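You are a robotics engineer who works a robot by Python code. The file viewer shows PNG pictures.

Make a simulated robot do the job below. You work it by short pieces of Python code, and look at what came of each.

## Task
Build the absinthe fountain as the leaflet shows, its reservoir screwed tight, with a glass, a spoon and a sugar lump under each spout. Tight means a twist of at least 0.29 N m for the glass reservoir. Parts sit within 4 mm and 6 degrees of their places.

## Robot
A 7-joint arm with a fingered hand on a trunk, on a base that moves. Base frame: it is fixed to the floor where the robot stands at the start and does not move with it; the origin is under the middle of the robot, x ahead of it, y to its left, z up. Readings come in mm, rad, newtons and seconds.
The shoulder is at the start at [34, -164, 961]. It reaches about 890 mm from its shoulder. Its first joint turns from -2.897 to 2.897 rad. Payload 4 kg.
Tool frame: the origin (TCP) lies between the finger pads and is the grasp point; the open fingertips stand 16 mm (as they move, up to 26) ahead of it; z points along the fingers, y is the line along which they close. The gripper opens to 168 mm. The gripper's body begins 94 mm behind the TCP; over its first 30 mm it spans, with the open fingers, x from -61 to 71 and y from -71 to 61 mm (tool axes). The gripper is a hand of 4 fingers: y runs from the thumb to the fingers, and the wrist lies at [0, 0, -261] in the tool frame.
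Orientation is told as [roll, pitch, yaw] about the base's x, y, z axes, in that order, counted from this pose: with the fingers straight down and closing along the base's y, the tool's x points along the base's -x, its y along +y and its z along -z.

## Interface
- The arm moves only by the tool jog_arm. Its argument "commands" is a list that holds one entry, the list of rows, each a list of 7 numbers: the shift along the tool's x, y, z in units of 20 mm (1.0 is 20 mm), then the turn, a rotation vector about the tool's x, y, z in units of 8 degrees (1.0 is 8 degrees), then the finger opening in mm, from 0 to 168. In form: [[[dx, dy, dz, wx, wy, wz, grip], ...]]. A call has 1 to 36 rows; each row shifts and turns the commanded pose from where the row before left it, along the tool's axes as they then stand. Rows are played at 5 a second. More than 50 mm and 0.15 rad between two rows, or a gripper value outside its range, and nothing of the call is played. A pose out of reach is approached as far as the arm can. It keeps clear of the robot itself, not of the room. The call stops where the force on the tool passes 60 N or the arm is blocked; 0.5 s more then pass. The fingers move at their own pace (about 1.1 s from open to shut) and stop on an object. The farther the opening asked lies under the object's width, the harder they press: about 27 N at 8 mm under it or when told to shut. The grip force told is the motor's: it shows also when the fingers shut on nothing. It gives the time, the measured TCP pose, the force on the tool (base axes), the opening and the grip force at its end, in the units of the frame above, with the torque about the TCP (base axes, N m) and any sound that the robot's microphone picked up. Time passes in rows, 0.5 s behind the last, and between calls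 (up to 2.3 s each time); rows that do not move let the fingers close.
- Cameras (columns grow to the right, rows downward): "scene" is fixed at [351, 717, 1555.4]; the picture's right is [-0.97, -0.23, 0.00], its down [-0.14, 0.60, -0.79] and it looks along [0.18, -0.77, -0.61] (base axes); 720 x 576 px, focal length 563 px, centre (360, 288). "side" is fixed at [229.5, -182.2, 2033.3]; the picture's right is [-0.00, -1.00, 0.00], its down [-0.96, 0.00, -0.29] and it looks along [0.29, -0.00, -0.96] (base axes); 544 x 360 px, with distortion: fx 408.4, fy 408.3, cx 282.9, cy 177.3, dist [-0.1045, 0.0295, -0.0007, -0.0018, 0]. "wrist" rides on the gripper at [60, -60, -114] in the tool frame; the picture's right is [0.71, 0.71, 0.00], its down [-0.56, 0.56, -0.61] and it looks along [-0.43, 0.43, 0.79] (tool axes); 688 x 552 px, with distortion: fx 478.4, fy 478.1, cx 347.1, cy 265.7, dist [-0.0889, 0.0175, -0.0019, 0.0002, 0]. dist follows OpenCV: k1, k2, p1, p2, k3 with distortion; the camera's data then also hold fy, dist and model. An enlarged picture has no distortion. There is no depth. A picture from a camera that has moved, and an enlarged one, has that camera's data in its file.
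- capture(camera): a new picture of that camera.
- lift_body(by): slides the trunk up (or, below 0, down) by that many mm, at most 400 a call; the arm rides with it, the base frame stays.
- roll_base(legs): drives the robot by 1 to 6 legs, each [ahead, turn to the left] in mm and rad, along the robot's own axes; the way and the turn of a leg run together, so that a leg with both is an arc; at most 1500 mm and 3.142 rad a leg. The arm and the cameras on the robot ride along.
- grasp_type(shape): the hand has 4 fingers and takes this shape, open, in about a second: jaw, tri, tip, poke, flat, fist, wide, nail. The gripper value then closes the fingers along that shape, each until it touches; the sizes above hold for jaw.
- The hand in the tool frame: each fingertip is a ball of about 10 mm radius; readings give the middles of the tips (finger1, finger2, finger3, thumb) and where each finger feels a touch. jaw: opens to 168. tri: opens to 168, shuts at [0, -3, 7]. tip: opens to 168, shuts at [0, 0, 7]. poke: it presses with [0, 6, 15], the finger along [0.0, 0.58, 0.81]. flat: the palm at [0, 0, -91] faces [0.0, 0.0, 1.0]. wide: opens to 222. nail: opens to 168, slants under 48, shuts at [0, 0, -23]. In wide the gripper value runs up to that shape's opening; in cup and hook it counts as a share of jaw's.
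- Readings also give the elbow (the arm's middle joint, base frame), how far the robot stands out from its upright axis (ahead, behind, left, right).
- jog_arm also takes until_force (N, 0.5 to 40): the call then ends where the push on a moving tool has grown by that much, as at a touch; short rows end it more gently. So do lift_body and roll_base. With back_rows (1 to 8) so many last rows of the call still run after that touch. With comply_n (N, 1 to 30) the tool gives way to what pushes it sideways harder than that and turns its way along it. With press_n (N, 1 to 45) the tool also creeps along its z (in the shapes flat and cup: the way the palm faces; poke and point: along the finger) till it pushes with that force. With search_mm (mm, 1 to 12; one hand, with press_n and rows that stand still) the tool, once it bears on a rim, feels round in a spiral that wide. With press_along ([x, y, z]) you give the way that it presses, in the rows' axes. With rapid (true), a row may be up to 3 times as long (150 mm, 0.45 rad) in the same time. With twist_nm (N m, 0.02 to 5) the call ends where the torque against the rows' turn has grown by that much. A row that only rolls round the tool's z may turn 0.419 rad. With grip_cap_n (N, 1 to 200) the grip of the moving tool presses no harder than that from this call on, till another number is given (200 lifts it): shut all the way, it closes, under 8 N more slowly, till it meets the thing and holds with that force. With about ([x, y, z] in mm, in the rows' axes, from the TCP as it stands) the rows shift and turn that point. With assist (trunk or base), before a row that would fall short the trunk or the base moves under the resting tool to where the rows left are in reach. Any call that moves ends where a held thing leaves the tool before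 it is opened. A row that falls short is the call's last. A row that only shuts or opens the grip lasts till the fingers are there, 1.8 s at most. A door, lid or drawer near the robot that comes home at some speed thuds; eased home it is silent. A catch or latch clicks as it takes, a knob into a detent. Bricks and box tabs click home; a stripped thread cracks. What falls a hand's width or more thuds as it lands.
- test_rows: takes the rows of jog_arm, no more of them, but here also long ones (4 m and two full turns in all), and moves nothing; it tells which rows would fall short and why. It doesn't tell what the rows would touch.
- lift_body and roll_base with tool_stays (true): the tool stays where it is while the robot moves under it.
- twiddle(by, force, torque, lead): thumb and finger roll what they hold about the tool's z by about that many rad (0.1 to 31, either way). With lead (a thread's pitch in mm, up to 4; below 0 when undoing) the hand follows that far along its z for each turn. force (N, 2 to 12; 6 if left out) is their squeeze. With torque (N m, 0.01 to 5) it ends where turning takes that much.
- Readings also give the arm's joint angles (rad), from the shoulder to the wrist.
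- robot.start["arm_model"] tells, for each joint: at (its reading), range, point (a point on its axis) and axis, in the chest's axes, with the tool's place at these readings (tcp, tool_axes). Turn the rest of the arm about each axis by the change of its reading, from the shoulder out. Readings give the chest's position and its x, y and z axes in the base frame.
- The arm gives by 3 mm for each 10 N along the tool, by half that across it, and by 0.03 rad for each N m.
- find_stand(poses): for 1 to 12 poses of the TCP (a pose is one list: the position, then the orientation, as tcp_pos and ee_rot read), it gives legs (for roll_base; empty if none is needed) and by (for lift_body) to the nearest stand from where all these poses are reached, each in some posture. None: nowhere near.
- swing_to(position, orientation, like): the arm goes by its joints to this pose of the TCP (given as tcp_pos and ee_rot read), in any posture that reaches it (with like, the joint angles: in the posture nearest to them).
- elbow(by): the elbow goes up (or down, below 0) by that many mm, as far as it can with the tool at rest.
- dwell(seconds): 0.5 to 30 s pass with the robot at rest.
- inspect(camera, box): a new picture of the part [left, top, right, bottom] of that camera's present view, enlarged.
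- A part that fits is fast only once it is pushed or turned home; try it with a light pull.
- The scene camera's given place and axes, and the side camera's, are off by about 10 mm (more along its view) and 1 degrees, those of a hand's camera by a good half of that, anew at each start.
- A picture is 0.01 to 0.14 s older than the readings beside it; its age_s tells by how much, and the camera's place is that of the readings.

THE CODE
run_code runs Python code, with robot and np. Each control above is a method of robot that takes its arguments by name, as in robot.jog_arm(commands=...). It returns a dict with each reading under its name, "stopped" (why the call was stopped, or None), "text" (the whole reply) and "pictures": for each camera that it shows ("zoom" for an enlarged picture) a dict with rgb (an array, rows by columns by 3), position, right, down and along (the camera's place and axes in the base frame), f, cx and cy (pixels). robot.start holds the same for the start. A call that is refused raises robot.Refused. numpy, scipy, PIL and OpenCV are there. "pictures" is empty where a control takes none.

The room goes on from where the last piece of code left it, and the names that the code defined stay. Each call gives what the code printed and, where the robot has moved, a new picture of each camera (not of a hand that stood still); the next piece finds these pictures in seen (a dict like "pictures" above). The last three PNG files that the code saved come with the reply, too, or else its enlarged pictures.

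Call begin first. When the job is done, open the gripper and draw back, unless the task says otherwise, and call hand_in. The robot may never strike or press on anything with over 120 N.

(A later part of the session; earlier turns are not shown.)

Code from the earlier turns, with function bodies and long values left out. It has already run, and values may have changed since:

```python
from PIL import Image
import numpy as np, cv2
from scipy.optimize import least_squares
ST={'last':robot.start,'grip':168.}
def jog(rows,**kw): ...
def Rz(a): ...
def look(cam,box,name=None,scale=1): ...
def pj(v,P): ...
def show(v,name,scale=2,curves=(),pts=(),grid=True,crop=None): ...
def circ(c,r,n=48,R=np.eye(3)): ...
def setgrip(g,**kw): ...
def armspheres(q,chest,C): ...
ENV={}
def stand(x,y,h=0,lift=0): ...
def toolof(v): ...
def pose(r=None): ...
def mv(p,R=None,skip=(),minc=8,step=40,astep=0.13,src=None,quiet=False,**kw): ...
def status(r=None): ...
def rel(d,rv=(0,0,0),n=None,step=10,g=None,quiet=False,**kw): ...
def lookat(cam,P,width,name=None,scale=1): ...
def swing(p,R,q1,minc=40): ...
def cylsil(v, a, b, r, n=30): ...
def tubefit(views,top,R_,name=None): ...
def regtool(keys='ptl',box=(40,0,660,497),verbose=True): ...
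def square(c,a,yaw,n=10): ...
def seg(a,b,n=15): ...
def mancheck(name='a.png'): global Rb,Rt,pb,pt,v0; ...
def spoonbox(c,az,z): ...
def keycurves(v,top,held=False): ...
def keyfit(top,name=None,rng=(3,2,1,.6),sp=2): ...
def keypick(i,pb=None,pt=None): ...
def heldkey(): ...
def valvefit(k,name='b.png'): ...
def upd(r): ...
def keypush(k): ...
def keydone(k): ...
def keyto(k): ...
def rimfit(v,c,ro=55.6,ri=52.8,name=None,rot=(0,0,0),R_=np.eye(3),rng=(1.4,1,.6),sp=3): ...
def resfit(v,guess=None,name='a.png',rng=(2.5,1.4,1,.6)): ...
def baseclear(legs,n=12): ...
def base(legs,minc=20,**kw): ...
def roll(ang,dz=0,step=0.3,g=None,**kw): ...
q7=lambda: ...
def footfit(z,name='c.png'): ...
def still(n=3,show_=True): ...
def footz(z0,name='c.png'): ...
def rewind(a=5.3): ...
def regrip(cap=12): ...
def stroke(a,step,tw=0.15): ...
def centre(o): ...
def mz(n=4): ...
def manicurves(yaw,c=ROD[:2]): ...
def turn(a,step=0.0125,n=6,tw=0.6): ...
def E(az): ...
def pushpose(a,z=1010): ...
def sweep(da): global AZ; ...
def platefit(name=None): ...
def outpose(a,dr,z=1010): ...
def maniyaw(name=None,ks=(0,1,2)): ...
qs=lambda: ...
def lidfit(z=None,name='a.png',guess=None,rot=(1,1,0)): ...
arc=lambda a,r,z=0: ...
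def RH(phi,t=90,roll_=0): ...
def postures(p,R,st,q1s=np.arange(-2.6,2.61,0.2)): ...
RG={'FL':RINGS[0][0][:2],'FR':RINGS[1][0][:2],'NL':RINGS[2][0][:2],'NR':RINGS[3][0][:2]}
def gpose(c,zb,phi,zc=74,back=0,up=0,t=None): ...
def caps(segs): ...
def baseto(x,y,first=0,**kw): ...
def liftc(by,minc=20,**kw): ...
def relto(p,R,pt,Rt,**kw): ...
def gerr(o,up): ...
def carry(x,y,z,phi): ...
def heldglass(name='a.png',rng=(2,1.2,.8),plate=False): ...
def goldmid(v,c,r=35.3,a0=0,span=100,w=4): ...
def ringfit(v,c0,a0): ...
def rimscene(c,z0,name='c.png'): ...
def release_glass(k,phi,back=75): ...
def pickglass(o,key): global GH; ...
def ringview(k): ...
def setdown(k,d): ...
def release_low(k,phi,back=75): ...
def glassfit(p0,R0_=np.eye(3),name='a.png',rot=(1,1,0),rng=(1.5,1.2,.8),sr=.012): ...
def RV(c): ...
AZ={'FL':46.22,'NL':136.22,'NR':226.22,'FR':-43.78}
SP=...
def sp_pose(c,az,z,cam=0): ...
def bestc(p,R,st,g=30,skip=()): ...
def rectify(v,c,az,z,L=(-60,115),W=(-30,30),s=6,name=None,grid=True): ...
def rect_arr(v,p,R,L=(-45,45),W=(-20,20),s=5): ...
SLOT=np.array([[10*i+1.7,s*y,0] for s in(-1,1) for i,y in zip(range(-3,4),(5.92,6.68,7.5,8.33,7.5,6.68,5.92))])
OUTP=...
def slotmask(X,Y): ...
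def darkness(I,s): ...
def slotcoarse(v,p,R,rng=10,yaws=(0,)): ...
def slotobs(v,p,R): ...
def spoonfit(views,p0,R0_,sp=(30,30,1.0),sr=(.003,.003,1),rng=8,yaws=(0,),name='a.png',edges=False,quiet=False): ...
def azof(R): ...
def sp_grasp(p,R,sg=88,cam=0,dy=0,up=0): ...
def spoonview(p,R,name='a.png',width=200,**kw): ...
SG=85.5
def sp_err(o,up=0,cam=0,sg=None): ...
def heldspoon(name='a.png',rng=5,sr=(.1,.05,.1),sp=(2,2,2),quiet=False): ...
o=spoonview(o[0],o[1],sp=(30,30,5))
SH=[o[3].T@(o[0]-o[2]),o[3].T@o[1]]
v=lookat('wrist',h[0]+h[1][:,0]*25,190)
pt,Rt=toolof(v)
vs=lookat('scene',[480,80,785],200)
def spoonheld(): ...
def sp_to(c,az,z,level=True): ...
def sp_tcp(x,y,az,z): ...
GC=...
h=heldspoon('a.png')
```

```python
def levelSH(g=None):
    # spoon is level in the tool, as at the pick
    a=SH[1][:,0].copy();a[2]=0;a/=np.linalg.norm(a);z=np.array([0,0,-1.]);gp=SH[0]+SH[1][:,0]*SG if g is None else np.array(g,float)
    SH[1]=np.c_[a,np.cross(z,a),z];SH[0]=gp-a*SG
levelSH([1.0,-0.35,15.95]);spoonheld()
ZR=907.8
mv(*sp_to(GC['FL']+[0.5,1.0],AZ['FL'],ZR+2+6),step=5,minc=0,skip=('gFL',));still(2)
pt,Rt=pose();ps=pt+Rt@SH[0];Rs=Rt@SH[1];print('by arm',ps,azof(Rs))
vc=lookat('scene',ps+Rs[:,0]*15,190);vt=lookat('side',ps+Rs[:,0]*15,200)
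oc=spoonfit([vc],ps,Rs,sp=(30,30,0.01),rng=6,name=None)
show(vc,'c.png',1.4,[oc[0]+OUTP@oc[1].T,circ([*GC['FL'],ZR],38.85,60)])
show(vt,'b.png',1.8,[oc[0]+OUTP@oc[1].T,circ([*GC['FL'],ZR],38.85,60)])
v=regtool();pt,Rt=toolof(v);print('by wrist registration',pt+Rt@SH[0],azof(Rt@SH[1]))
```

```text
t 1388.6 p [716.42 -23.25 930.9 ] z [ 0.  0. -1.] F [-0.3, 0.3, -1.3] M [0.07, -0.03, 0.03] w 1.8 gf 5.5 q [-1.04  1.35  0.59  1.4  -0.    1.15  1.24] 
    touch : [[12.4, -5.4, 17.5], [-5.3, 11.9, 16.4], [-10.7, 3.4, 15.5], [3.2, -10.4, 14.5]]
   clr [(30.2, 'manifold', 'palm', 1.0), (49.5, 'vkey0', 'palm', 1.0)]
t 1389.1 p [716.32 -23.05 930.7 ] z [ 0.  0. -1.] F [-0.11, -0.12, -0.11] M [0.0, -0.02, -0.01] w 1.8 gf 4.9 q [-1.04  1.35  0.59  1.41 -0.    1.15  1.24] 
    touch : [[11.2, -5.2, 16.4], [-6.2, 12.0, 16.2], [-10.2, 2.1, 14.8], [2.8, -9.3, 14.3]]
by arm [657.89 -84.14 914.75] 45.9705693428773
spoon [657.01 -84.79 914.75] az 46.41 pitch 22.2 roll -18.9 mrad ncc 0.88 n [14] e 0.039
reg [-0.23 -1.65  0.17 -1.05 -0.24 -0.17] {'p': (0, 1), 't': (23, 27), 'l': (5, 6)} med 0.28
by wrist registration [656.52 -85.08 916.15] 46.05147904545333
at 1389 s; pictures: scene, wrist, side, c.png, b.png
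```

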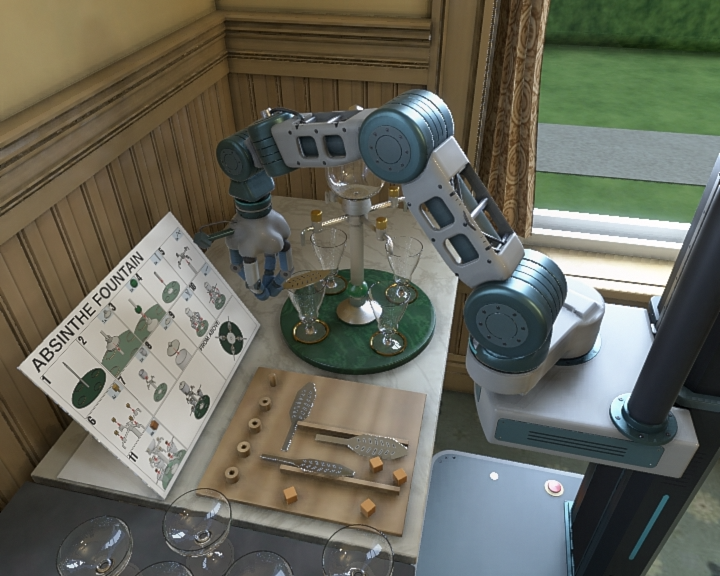

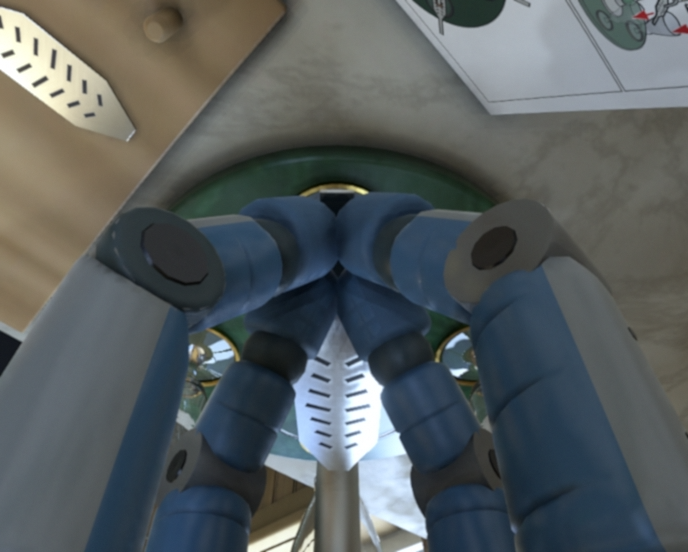

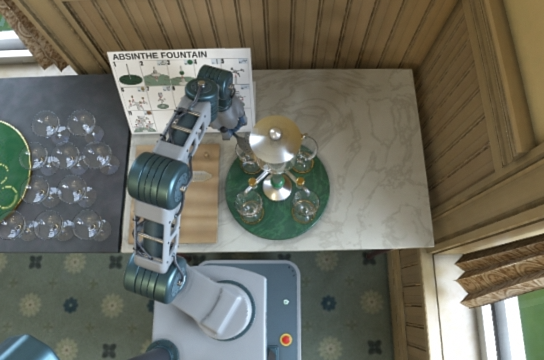

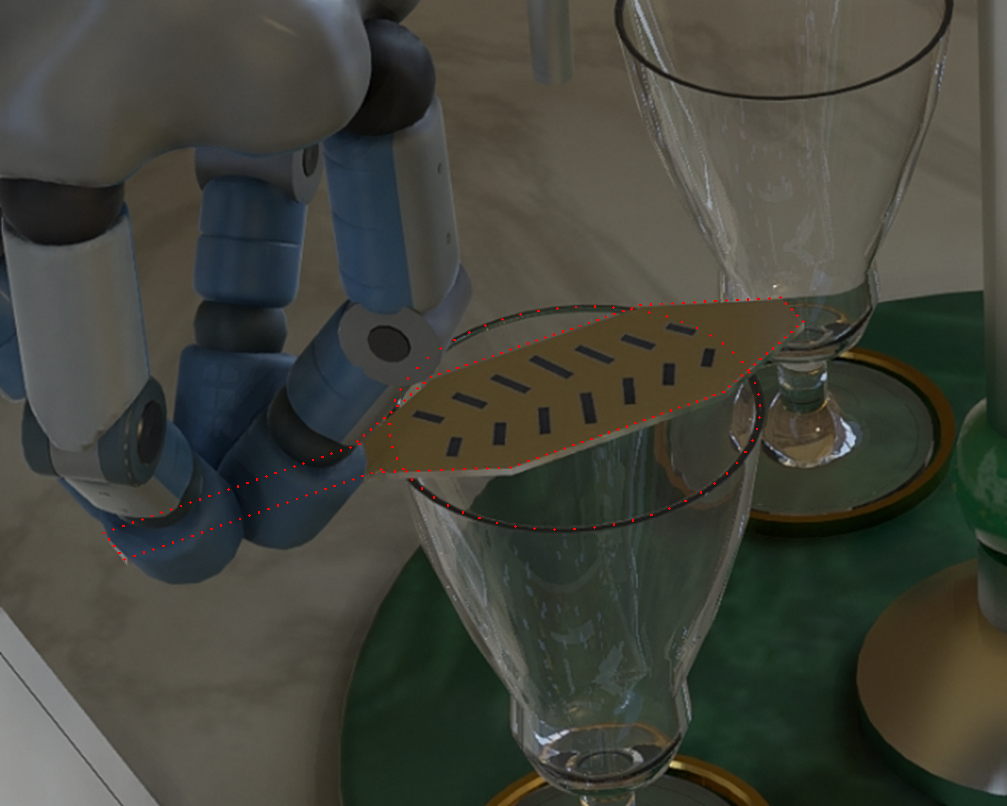

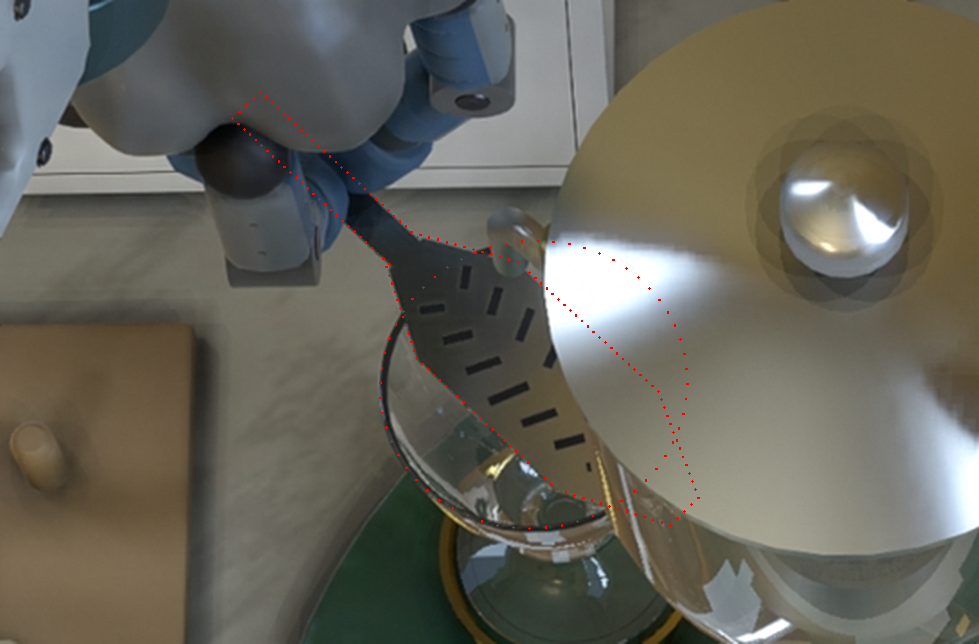

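```python
def levelfit(views,p0,az,fixz=False,rng=5,quiet=False):
    p0=np.array(p0,float);x=np.r_[p0,az];T=lambda x,P:x[:3]+P@Rz(x[3]).T;ob=[]
    for v in views:
        sc,p,R=slotcoarse(v,p0,Rz(az),rng,(-2,0,2))
        if sc<0.3: print('   weak',v['cam'],sc);continue
        for it in range(2):
            o=slotobs(v,p,R);idx=[i for i,_ in o];uu=np.array([u for _,u in o])
            if len(o)<4: break
            y=least_squares(lambda y:(pj(v,T([y[0],y[1],p0[2],y[2]]*np.ones(4),SLOT[idx]))-uu).ravel(),[p[0],p[1],azof(R)],loss='cauchy',f_scale=1).x;p=np.array([y[0],y[1],p0[2]]);R=Rz(y[2])
        if len(o)>=4:
            ob.append((v,idx,uu,v['pic']['f']/np.linalg.norm(p0-v['p'])))
            if not quiet: print('   ',v['cam'],'at z0',y,'n',len(o),'ncc %.2f'%sc)
    f=lambda x:np.concatenate([((pj(v,T(x,SLOT[idx]))-uu)/k).ravel()/.2 for v,idx,uu,k in ob]+[[(x[2]-p0[2])/(0.001 if fixz else 3)]])
    x=least_squares(f,x).x
    if not quiet: print('level fit',x)
    return x
x=levelfit([vc,vt],ps,46.2)
print('target',(GC['FL']+RG['FL'][:2])/2)
```

```text
scene at z0 [657.01 -84.8   45.44] n 14 ncc 0.89
    side at z0 [656.98 -84.58  46.11] n 9 ncc 0.69
level fit [656.9  -84.56 914.95  45.75]
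target [656.6  -83.63]
at 1389 s; pictures: none, as the robot has not moved
```

```python
def roomspoon(name='c.png',fixz=False,p=None,az=None):
    if p is None:
        pt,Rt=pose();p=pt+Rt@SH[0];az=azof(Rt@SH[1])
    p=np.array(p,float);V=[lookat(c,p+E(az)*15,190) for c in('scene','side')];x=levelfit(V,p,az,fixz)
    if name:
        ims=[show(v,None,1.0,[x[:3]+OUTP@Rz(x[3]).T]) for v in V];im=Image.new('RGB',(ims[0].width+ims[1].width,ims[0].height));im.paste(ims[0],(0,0));im.paste(ims[1],(ims[0].width,0));im.save(name)
    return x
TS={k:(GC[k]+RG[k][:2])/2 for k in GC}
rel([-0.3,1.0,-5.0],(0,0,0.005),step=1,quiet=True,until_force=2);still(3)
x=roomspoon();h=heldspoon('a.png');levelSH()
```

```text
t 1391.3 p [717.22 -20.04 926.5 ] z [ 0.  0. -1.] F [-0.06, -0.01, 0.1] M [0.01, 0.0, -0.02] w 1.8 gf 5.2 q [-1.05  1.35  0.6   1.41  0.    1.13  1.24] 
    touch : [[11.8, -5.3, 15.7], [-4.9, 11.0, 15.5], [-10.3, 4.1, 14.8], [3.6, -10.1, 15.3]]
    scene at z0 [656.91 -82.83  45.7 ] n 14 ncc 0.89
    side at z0 [656.98 -83.29  46.3 ] n 10 ncc 0.71
level fit [657.25 -83.62 909.96  46.79]
held spoon [655.76 -82.97 909.68] az 46.30 pitch 10.6 roll -16.2 ncc 0.86 n 14 e 0.044 grip pt in tool [ 0.35 -0.01 16.6 ] tcp [714.49 -21.17 927.18]
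at 1391 s; pictures: scene, wrist, side, c.png, a.png
```

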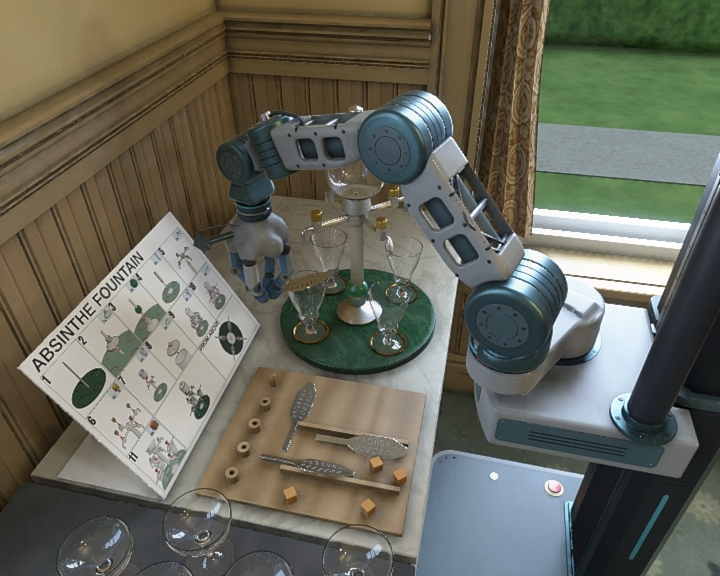

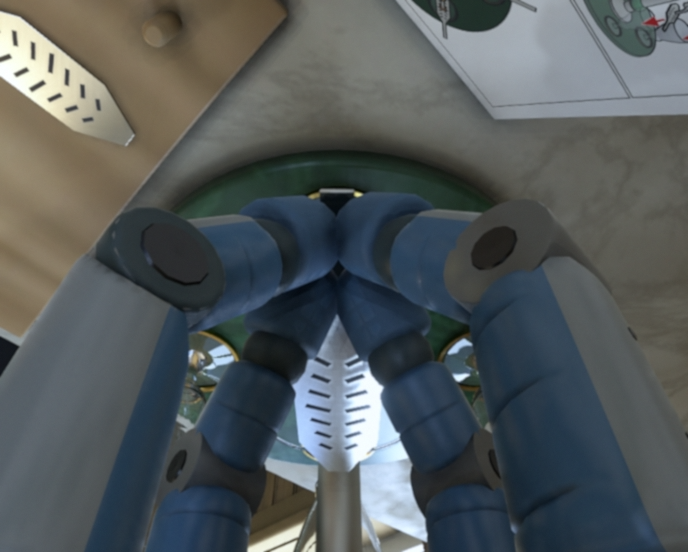

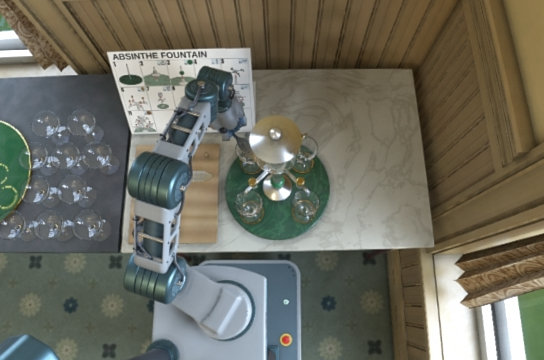

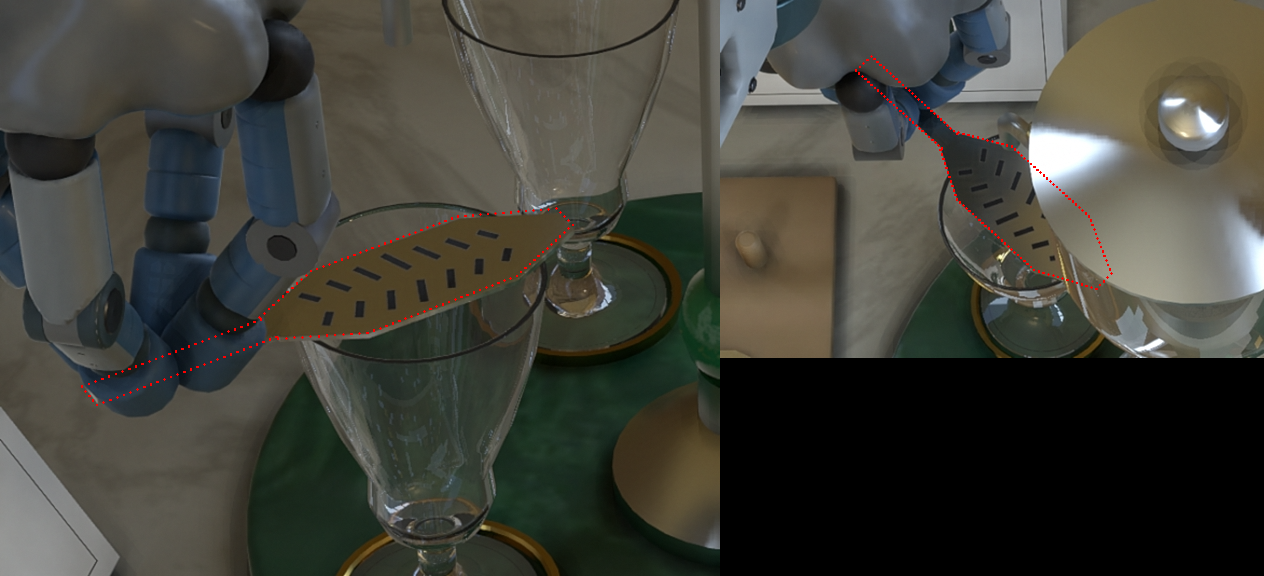

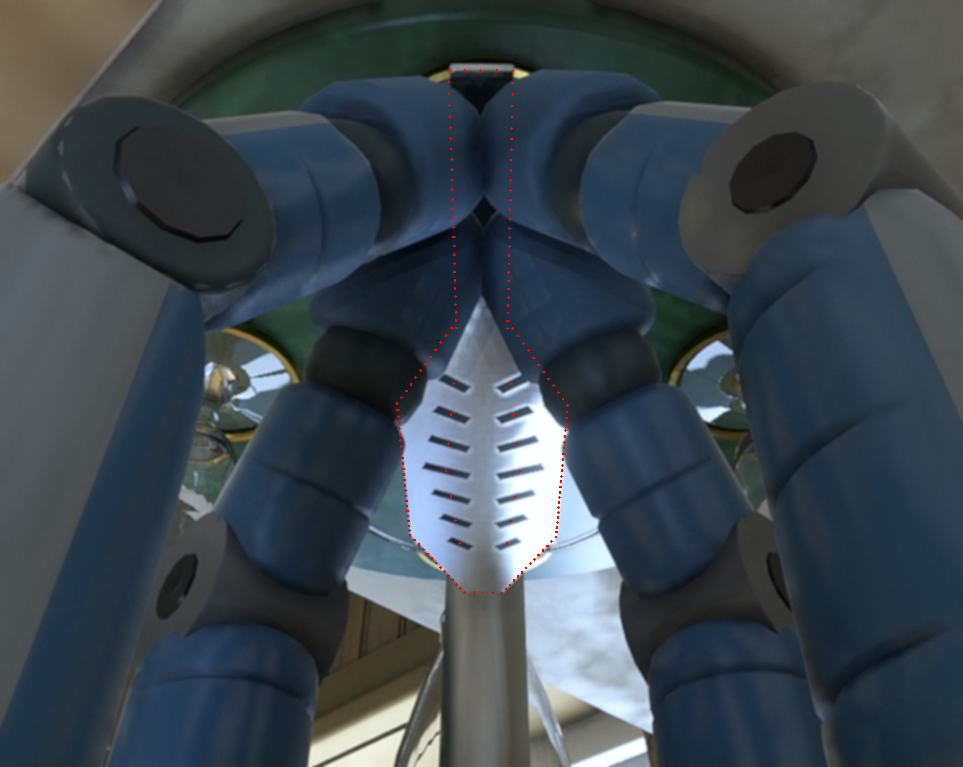

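```python
def release_spoon(k,cam_out=35):
    jog([[0,0,0,0,0,0,g] for g in (4,8,12,16,20,24,28,32)]);ST['held']=None
    ENV['sp'+k]=spoonbox(TS[k],AZ[k],ZR+2.2)
    rel([0,0,12],step=4,quiet=True);setgrip(70)
    p,R=pose();mv(p+E(AZ[k])*20+[0,0,20],step=15,quiet=True,minc=3);still(2,False)
    return roomspoon(p=[*TS[k],910.],az=AZ[k])
x=release_spoon('FL');print(x[:2]-TS['FL'])
o=spoonview(np.array([*x[:2],910]),Rz(46),sp=(30,30,1))
```

```text
scene at z0 [657.03 -83.03  46.93] n 14 ncc 0.92
    side at z0 [656.91 -83.74  46.72] n 9 ncc 0.70
level fit [657.24 -83.7  909.45  46.89]
[ 0.64 -0.07]
spoon [656.91 -82.53 908.86] az 46.60 pitch 0.6 roll 1.3 mrad ncc 0.83 n [14] e 0.035
at 1397 s; pictures: scene, wrist, side, c.png, a.png
```

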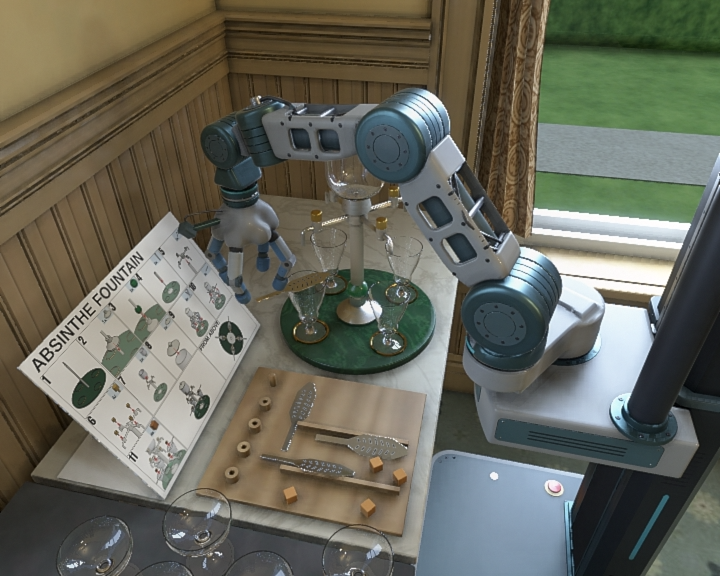

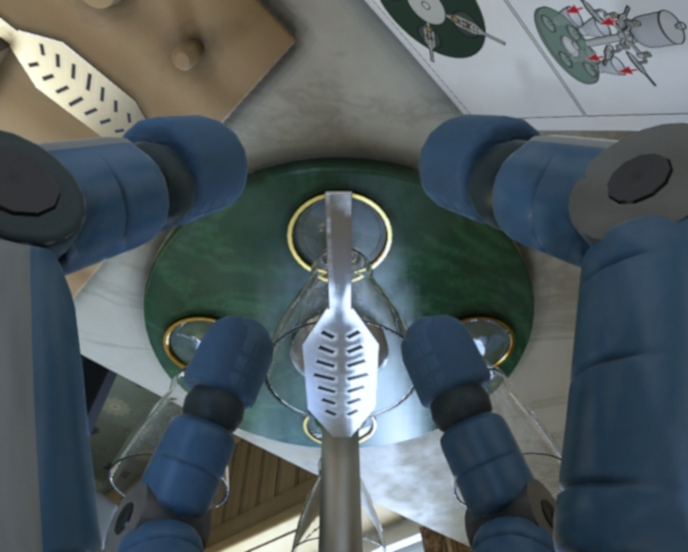

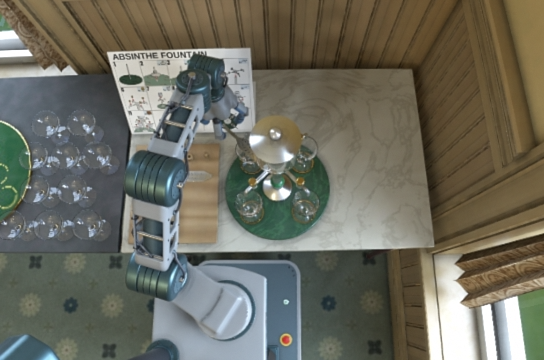

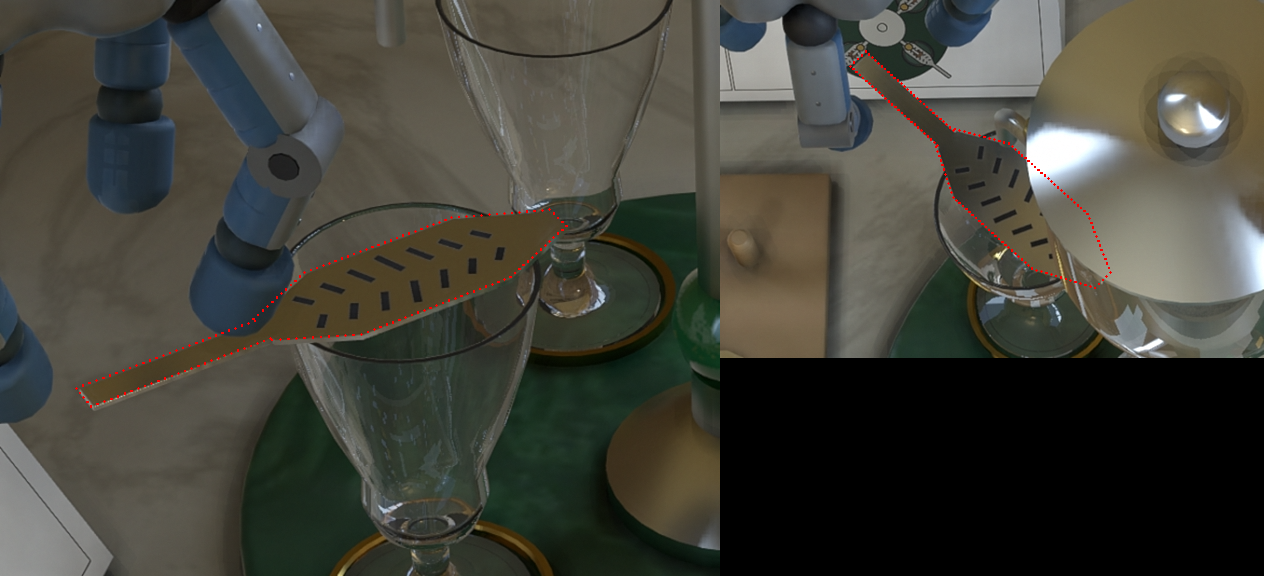

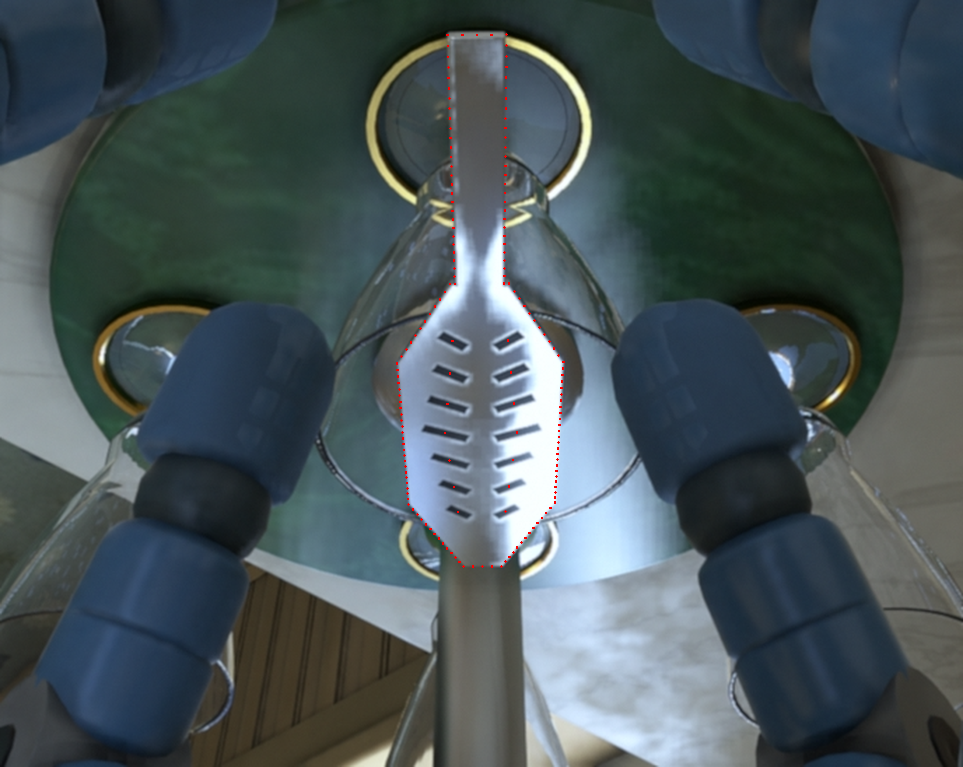

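```python
p,R=pose()
mv([690,90,970],RV(65),quiet=True)
SP['A']=(np.array([612.3,96.5]),90.8)
mv(*sp_grasp(np.array([*SP['A'][0],773.5]),Rz(90.8),sg=88,up=110),quiet=False)
pF,RF=sp_grasp(np.array([*TS['FR'],910.]),Rz(AZ['FR']),sg=SG,up=10)
for st_ in [(150,-320,0,36),(170,-330,0,36),(150,-320,10,36),(150,-320,0,0)]:
    st=stand(*st_);print(st_)
    for q in postures(pF,RF,st):
        A,l=armspheres(q,*st);c=min((round(float((f(A[:,:3])-A[:,3]).min())),k) for k,f in ENV.items())
        if q[0]>0.3: print('   ',q,c)
```

```text
t 1399.4 p [610.08 183.03 890.8 ] z [-0.  0. -1.] F [-0.6, -0.9, -0.6] M [0.04, -0.05, 0.0] w 70.9 gf 0.0 q [-1.45  1.33  0.44  1.78 -0.01  0.92  0.91] 
   clr [(71.4, 'spFL', 'f2t', 0.08), (83.9, 'keyposts', 'f1t', 1.0)]
(150, -320, 0, 36)
    [ 0.4  -0.62  0.29  1.88 -0.    0.97 -2.95] (76, 'lid')
    [ 0.6  -0.88  0.37  1.76 -0.    1.01 -2.88] (79, 'lid')
    [ 0.8  -1.13  0.47  1.61 -0.    1.06 -2.84] (82, 'lid')
    [ 1.   -1.35  0.58  1.43 -0.    1.13 -2.81] (83, 'lid')
    [ 1.2  -1.56  0.72  1.2  -0.    1.22 -2.8 ] (83, 'lid')
    [ 1.4  -1.75  0.9   0.89 -0.    1.36 -2.81] (83, 'lid')
(170, -330, 0, 36)
    [ 0.4  -0.66  0.23  1.96 -0.    0.95 -2.91] (79, 'lid')
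    [ 0.6  -0.92  0.31  1.84 -0.    0.98 -2.84] (83, 'lid')
    [ 0.8  -1.17  0.41  1.7  -0.    1.03 -2.8 ] (85, 'lid')
    [ 1.   -1.39  0.53  1.52 -0.    1.1  -2.77] (84, 'lid')
    [ 1.2  -1.59  0.66  1.31 -0.    1.18 -2.77] (84, 'lid')
    [ 1.4  -1.79  0.81  1.04 -0.    1.29 -2.78] (84, 'lid')
    [ 1.6  -1.97  1.03  0.65 -0.    1.46 -2.8 ] (84, 'lid')
(150, -320, 10, 36)
    [ 0.6  -0.62  0.3   1.87 -0.    0.98 -2.96] (74, 'lid')
    [ 0.8  -0.89  0.37  1.76 -0.    1.01 -2.9 ] (78, 'lid')
    [ 1.   -1.13  0.47  1.61 -0.    1.06 -2.86] (80, 'lid')
    [ 1.2  -1.36  0.59  1.42 -0.    1.13 -2.83] (81, 'lid')
    [ 1.4  -1.56  0.73  1.18 -0.    1.23 -2.82] (81, 'lid')
    [ 1.6  -1.76  0.91  0.87 -0.    1.36 -2.83] (81, 'lid')
(150, -320, 0, 0)
    [ 0.4  -0.62  0.24  1.82 -0.    1.09 -2.95] (74, 'lid')
    [ 0.6  -0.88  0.32  1.7  -0.    1.12 -2.88] (78, 'lid')
    [ 0.8  -1.13  0.42  1.55 -0.    1.17 -2.84] (81, 'lid')
    [ 1.   -1.35  0.54  1.36 -0.    1.24 -2.81] (82, 'lid')
    [ 1.2  -1.56  0.69  1.12 -0.    1.33 -2.8 ] (83, 'lid')
    [ 1.4  -1.75  0.89  0.78 -0.    1.48 -2.81] (83, 'lid')
at 1399 s; pictures: scene, wrist, side
```

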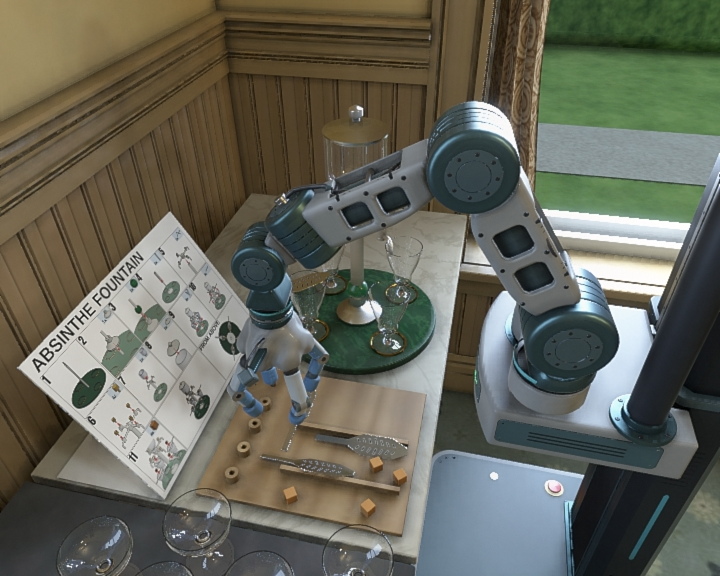

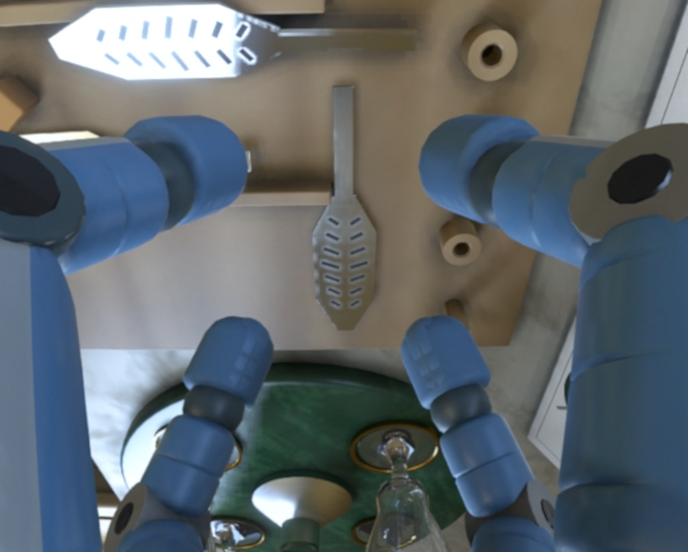

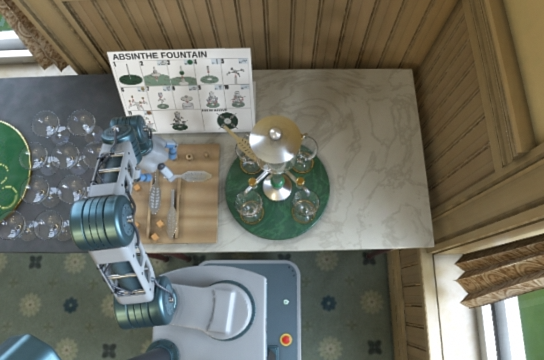

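```python
setgrip(34)
mv(*sp_grasp(np.array([*SP['A'][0],773.5]),Rz(90.8),sg=87.5,up=45),quiet=True,step=20);still(2,False)
oA=spoonview(np.array([*SP['A'][0],773.5]),Rz(90.8),sp=(30,30,5),name='b.png');print(sp_err(oA,up=45,sg=87.5),pose()[0]-oA[2])
mv(*sp_grasp(oA[0],oA[1],sg=87.5,up=45,cam=90),quiet=True);still(2)
v=look('wrist',[60,0,660,481]);show(v,'a.png',1.4,[oA[0]+OUTP@oA[1].T])
```

```text
spoon [612.6   99.06 772.57] az 91.07 pitch 1.2 roll 0.6 mrad ncc 0.66 n [14] e 0.042
(array([1.1 , 1.64, 0.73]), array([-0.  , -0.  ,  0.01])) [2.5  0.33 0.87]
t 1406.5 p [610.58 186.73 824.1 ] z [ 0.  0. -1.] F [-0.04, 0.75, -0.27] M [-0.03, 0.03, -0.01] w 33.8 gf 0.0 q [-1.45  1.31  0.58  1.84 -0.    0.72 -0.67]
at 1407 s; pictures: scene, wrist, side, b.png, a.png
```

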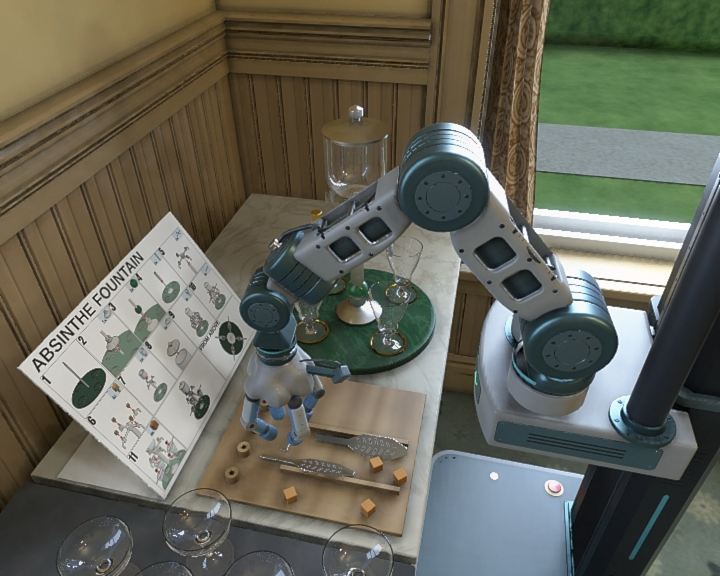

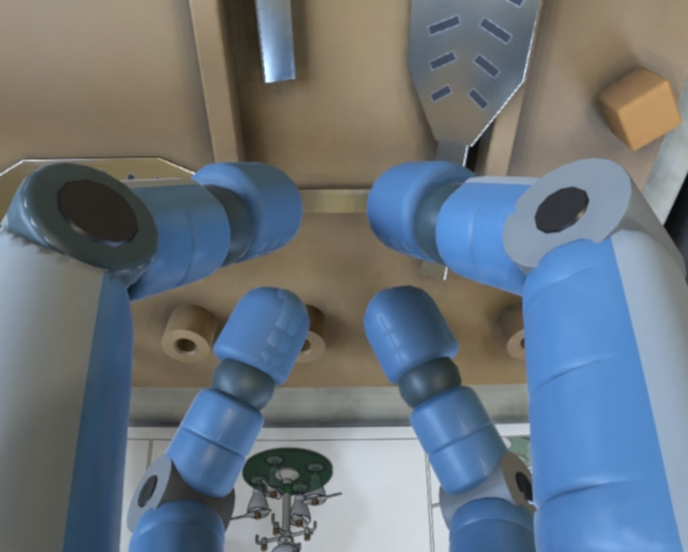

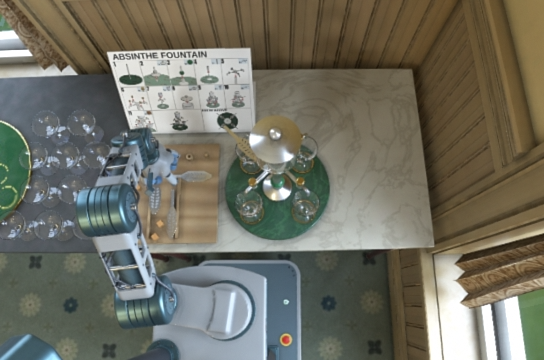

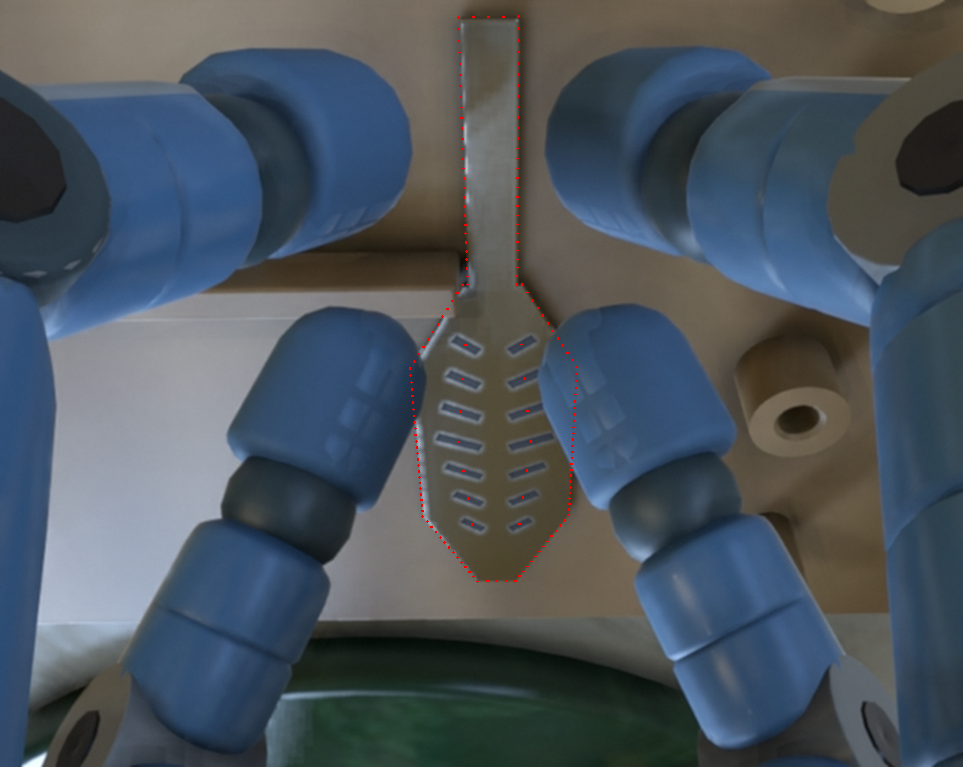

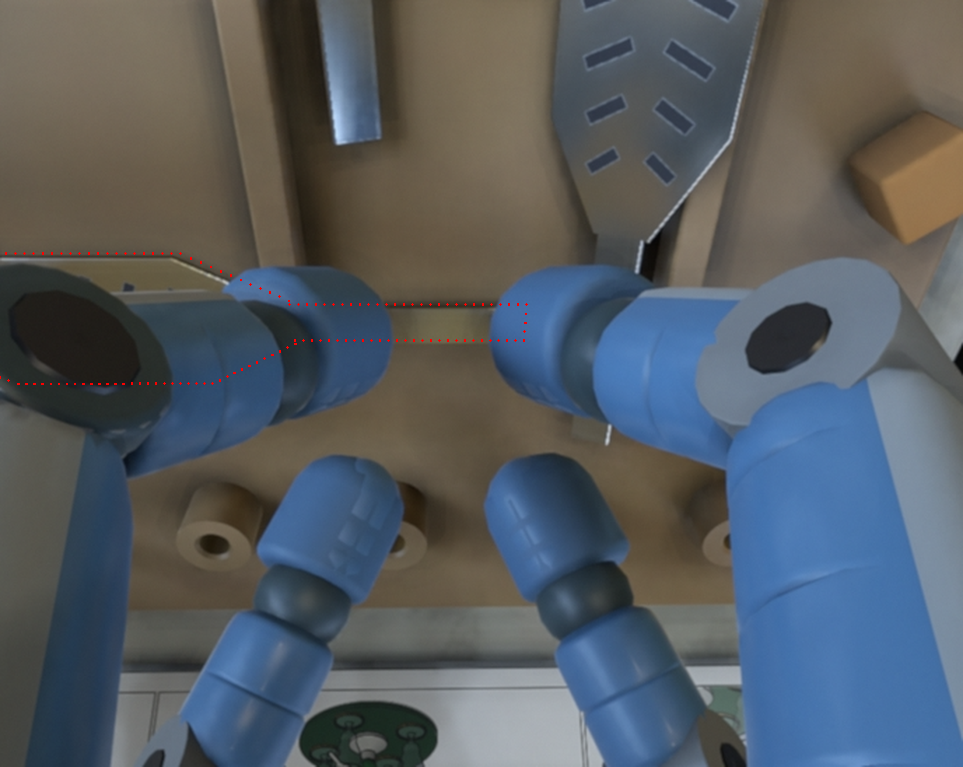

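```python
def grab_flat(ps,Rs,sg,cam):
    pg,Rg=sp_grasp(ps,Rs,sg=sg,up=14,cam=cam)
    v=look('wrist',[200,110,480,335]);pt,Rt=toolof(v)
    r=relto(pg,Rg,pt,Rt,step=4,quiet=True,until_force=2.5);assert not r['stopped']
    rel([0,0,-10],step=0.7,until_force=2,quiet=True);still(2)
    v=look('wrist',[150,90,530,395]);pt,Rt=toolof(v);show(v,'b.png',1.2,[ps+OUTP@Rs.T]);print('grip pt in tool',Rt.T@(ps+Rs[:,0]*sg-pt))
    return [Rt.T@(ps-pt),Rt.T@Rs]
SH=grab_flat(oA[0],oA[1],87.0,90)
```

```text
t 1410.9 p [612.48 187.03 787.4 ] z [ 0.  0. -1.] F [-0.1, 0.9, 1.5] M [0.0, -0.02, -0.01] w 34.0 gf 0.0 q [-1.43  1.29  0.67  1.83 -0.    0.64 -0.65] STOP: stopped in row 10: the force on the tool changed by as much as was asked; the commanded pose now lies on the row's line, as far along as the tool got
    touch : [None, None, None, [0.2, -27.4, 18.4]]
    stopped in row 10 : the force on the tool changed by as much as was asked; the commanded pose now lies on the row's line, as far along as the tool got
t 1411.4 p [612.48 187.03 787.4 ] z [ 0.  0. -1.] F [-0.13, 0.1, 1.38] M [-0.05, 0.02, -0.04] w 34.0 gf 0.0 q [-1.43  1.29  0.67  1.83 -0.    0.64 -0.65] 
    touch : [None, None, None, [-0.3, -27.0, 18.2]]
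grip pt in tool [-0.45 -0.34 14.84]
at 1411 s; pictures: scene, wrist, side, b.png
```

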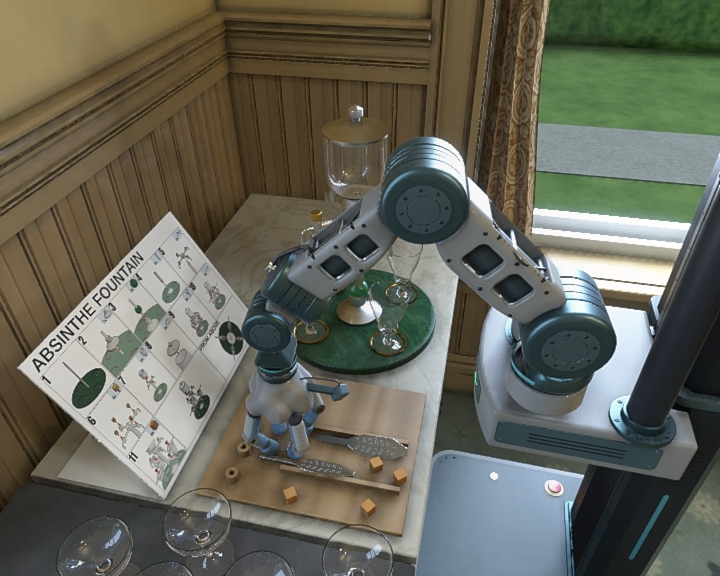

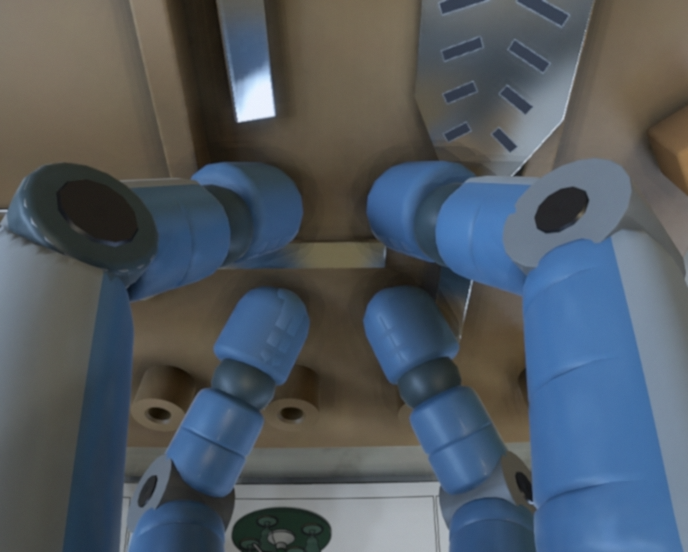

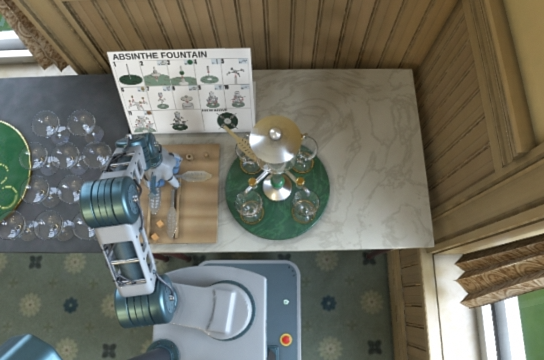

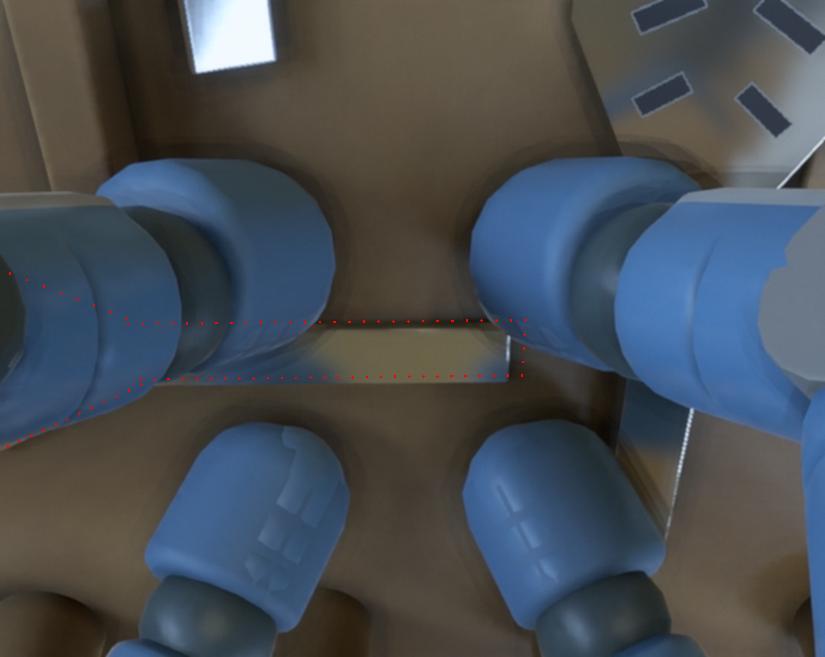

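```python
rel([0,0,1.5],n=1,quiet=True);rel([0.8,-2,0],n=1,quiet=True);rel([0,0,-1.2],n=2,quiet=True)
SG=87.0
def shut_lift():
    jog([[0,0,0,0,0,0,ST['grip']]]*3,press_n=3);status()
    jog([[0,0,0,0,0,0,0]]*10,press_n=3,grip_cap_n=5);status();print(ST['last']['fingertips'])
    rel([0,0,24],step=8,quiet=True);still(3)
shut_lift()
levelSH([0,0,15.9])
x=roomspoon();pt,Rt=pose();print('by arm',pt+Rt@SH[0],azof(Rt@SH[1]))
v=look('wrist',[150,90,530,395]);pt,Rt=toolof(v);show(v,'b.png',1.2,[pt+(SH[0]+OUTP@SH[1].T)@Rt.T])
```

```text
t 1414.1 p [611.68 185.53 788.1 ] z [ 0.  0. -1.] F [-0.46, -0.19, 2.52] M [-0.05, 0.06, -0.01] w 34.0 gf 0.1 q [-1.43  1.29  0.67  1.83 -0.    0.64 -0.66] 
    touch : [None, None, None, [0.1, -26.9, 18.0]]
t 1416.3 p [612.88 186.13 788.7 ] z [ 0.  0. -1.] F [-0.76, -0.32, 3.61] M [-0.05, 0.01, 0.0] w 1.6 gf 5.2 q [-1.42  1.29  0.67  1.84 -0.    0.64 -0.66] 
    touch : [[9.4, 2.7, 14.6], [4.5, 12.3, 15.6], [-12.3, -5.3, 16.7], [-3.3, -10.8, 15.4]]
[[11.4, 0.1, 7.1], [0.1, 12.5, 7.0], [-13.2, -0.1, 7.1], [-0.1, -11.1, 7.0]]
t 1418.1 p [613.68 186.33 812.1 ] z [-0.  0. -1.] F [-0.28, 0.09, -0.32] M [0.03, -0.03, 0.0] w 1.6 gf 5.3 q [-1.42  1.28  0.61  1.84 -0.    0.7  -0.66] 
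    touch : [[10.7, 3.2, 14.0], [5.5, 12.4, 16.1], [-12.5, -5.1, 16.6], [-4.6, -10.1, 14.9]]
   weak scene 0.1201482
    side at z0 [613.39  97.99  91.14] n 14 ncc 0.94
level fit [613.87  98.34 794.52  91.14]
by arm [615.22  99.37 796.08] 91.04671728993618
at 1418 s; pictures: scene, wrist, side, c.png, b.png
```

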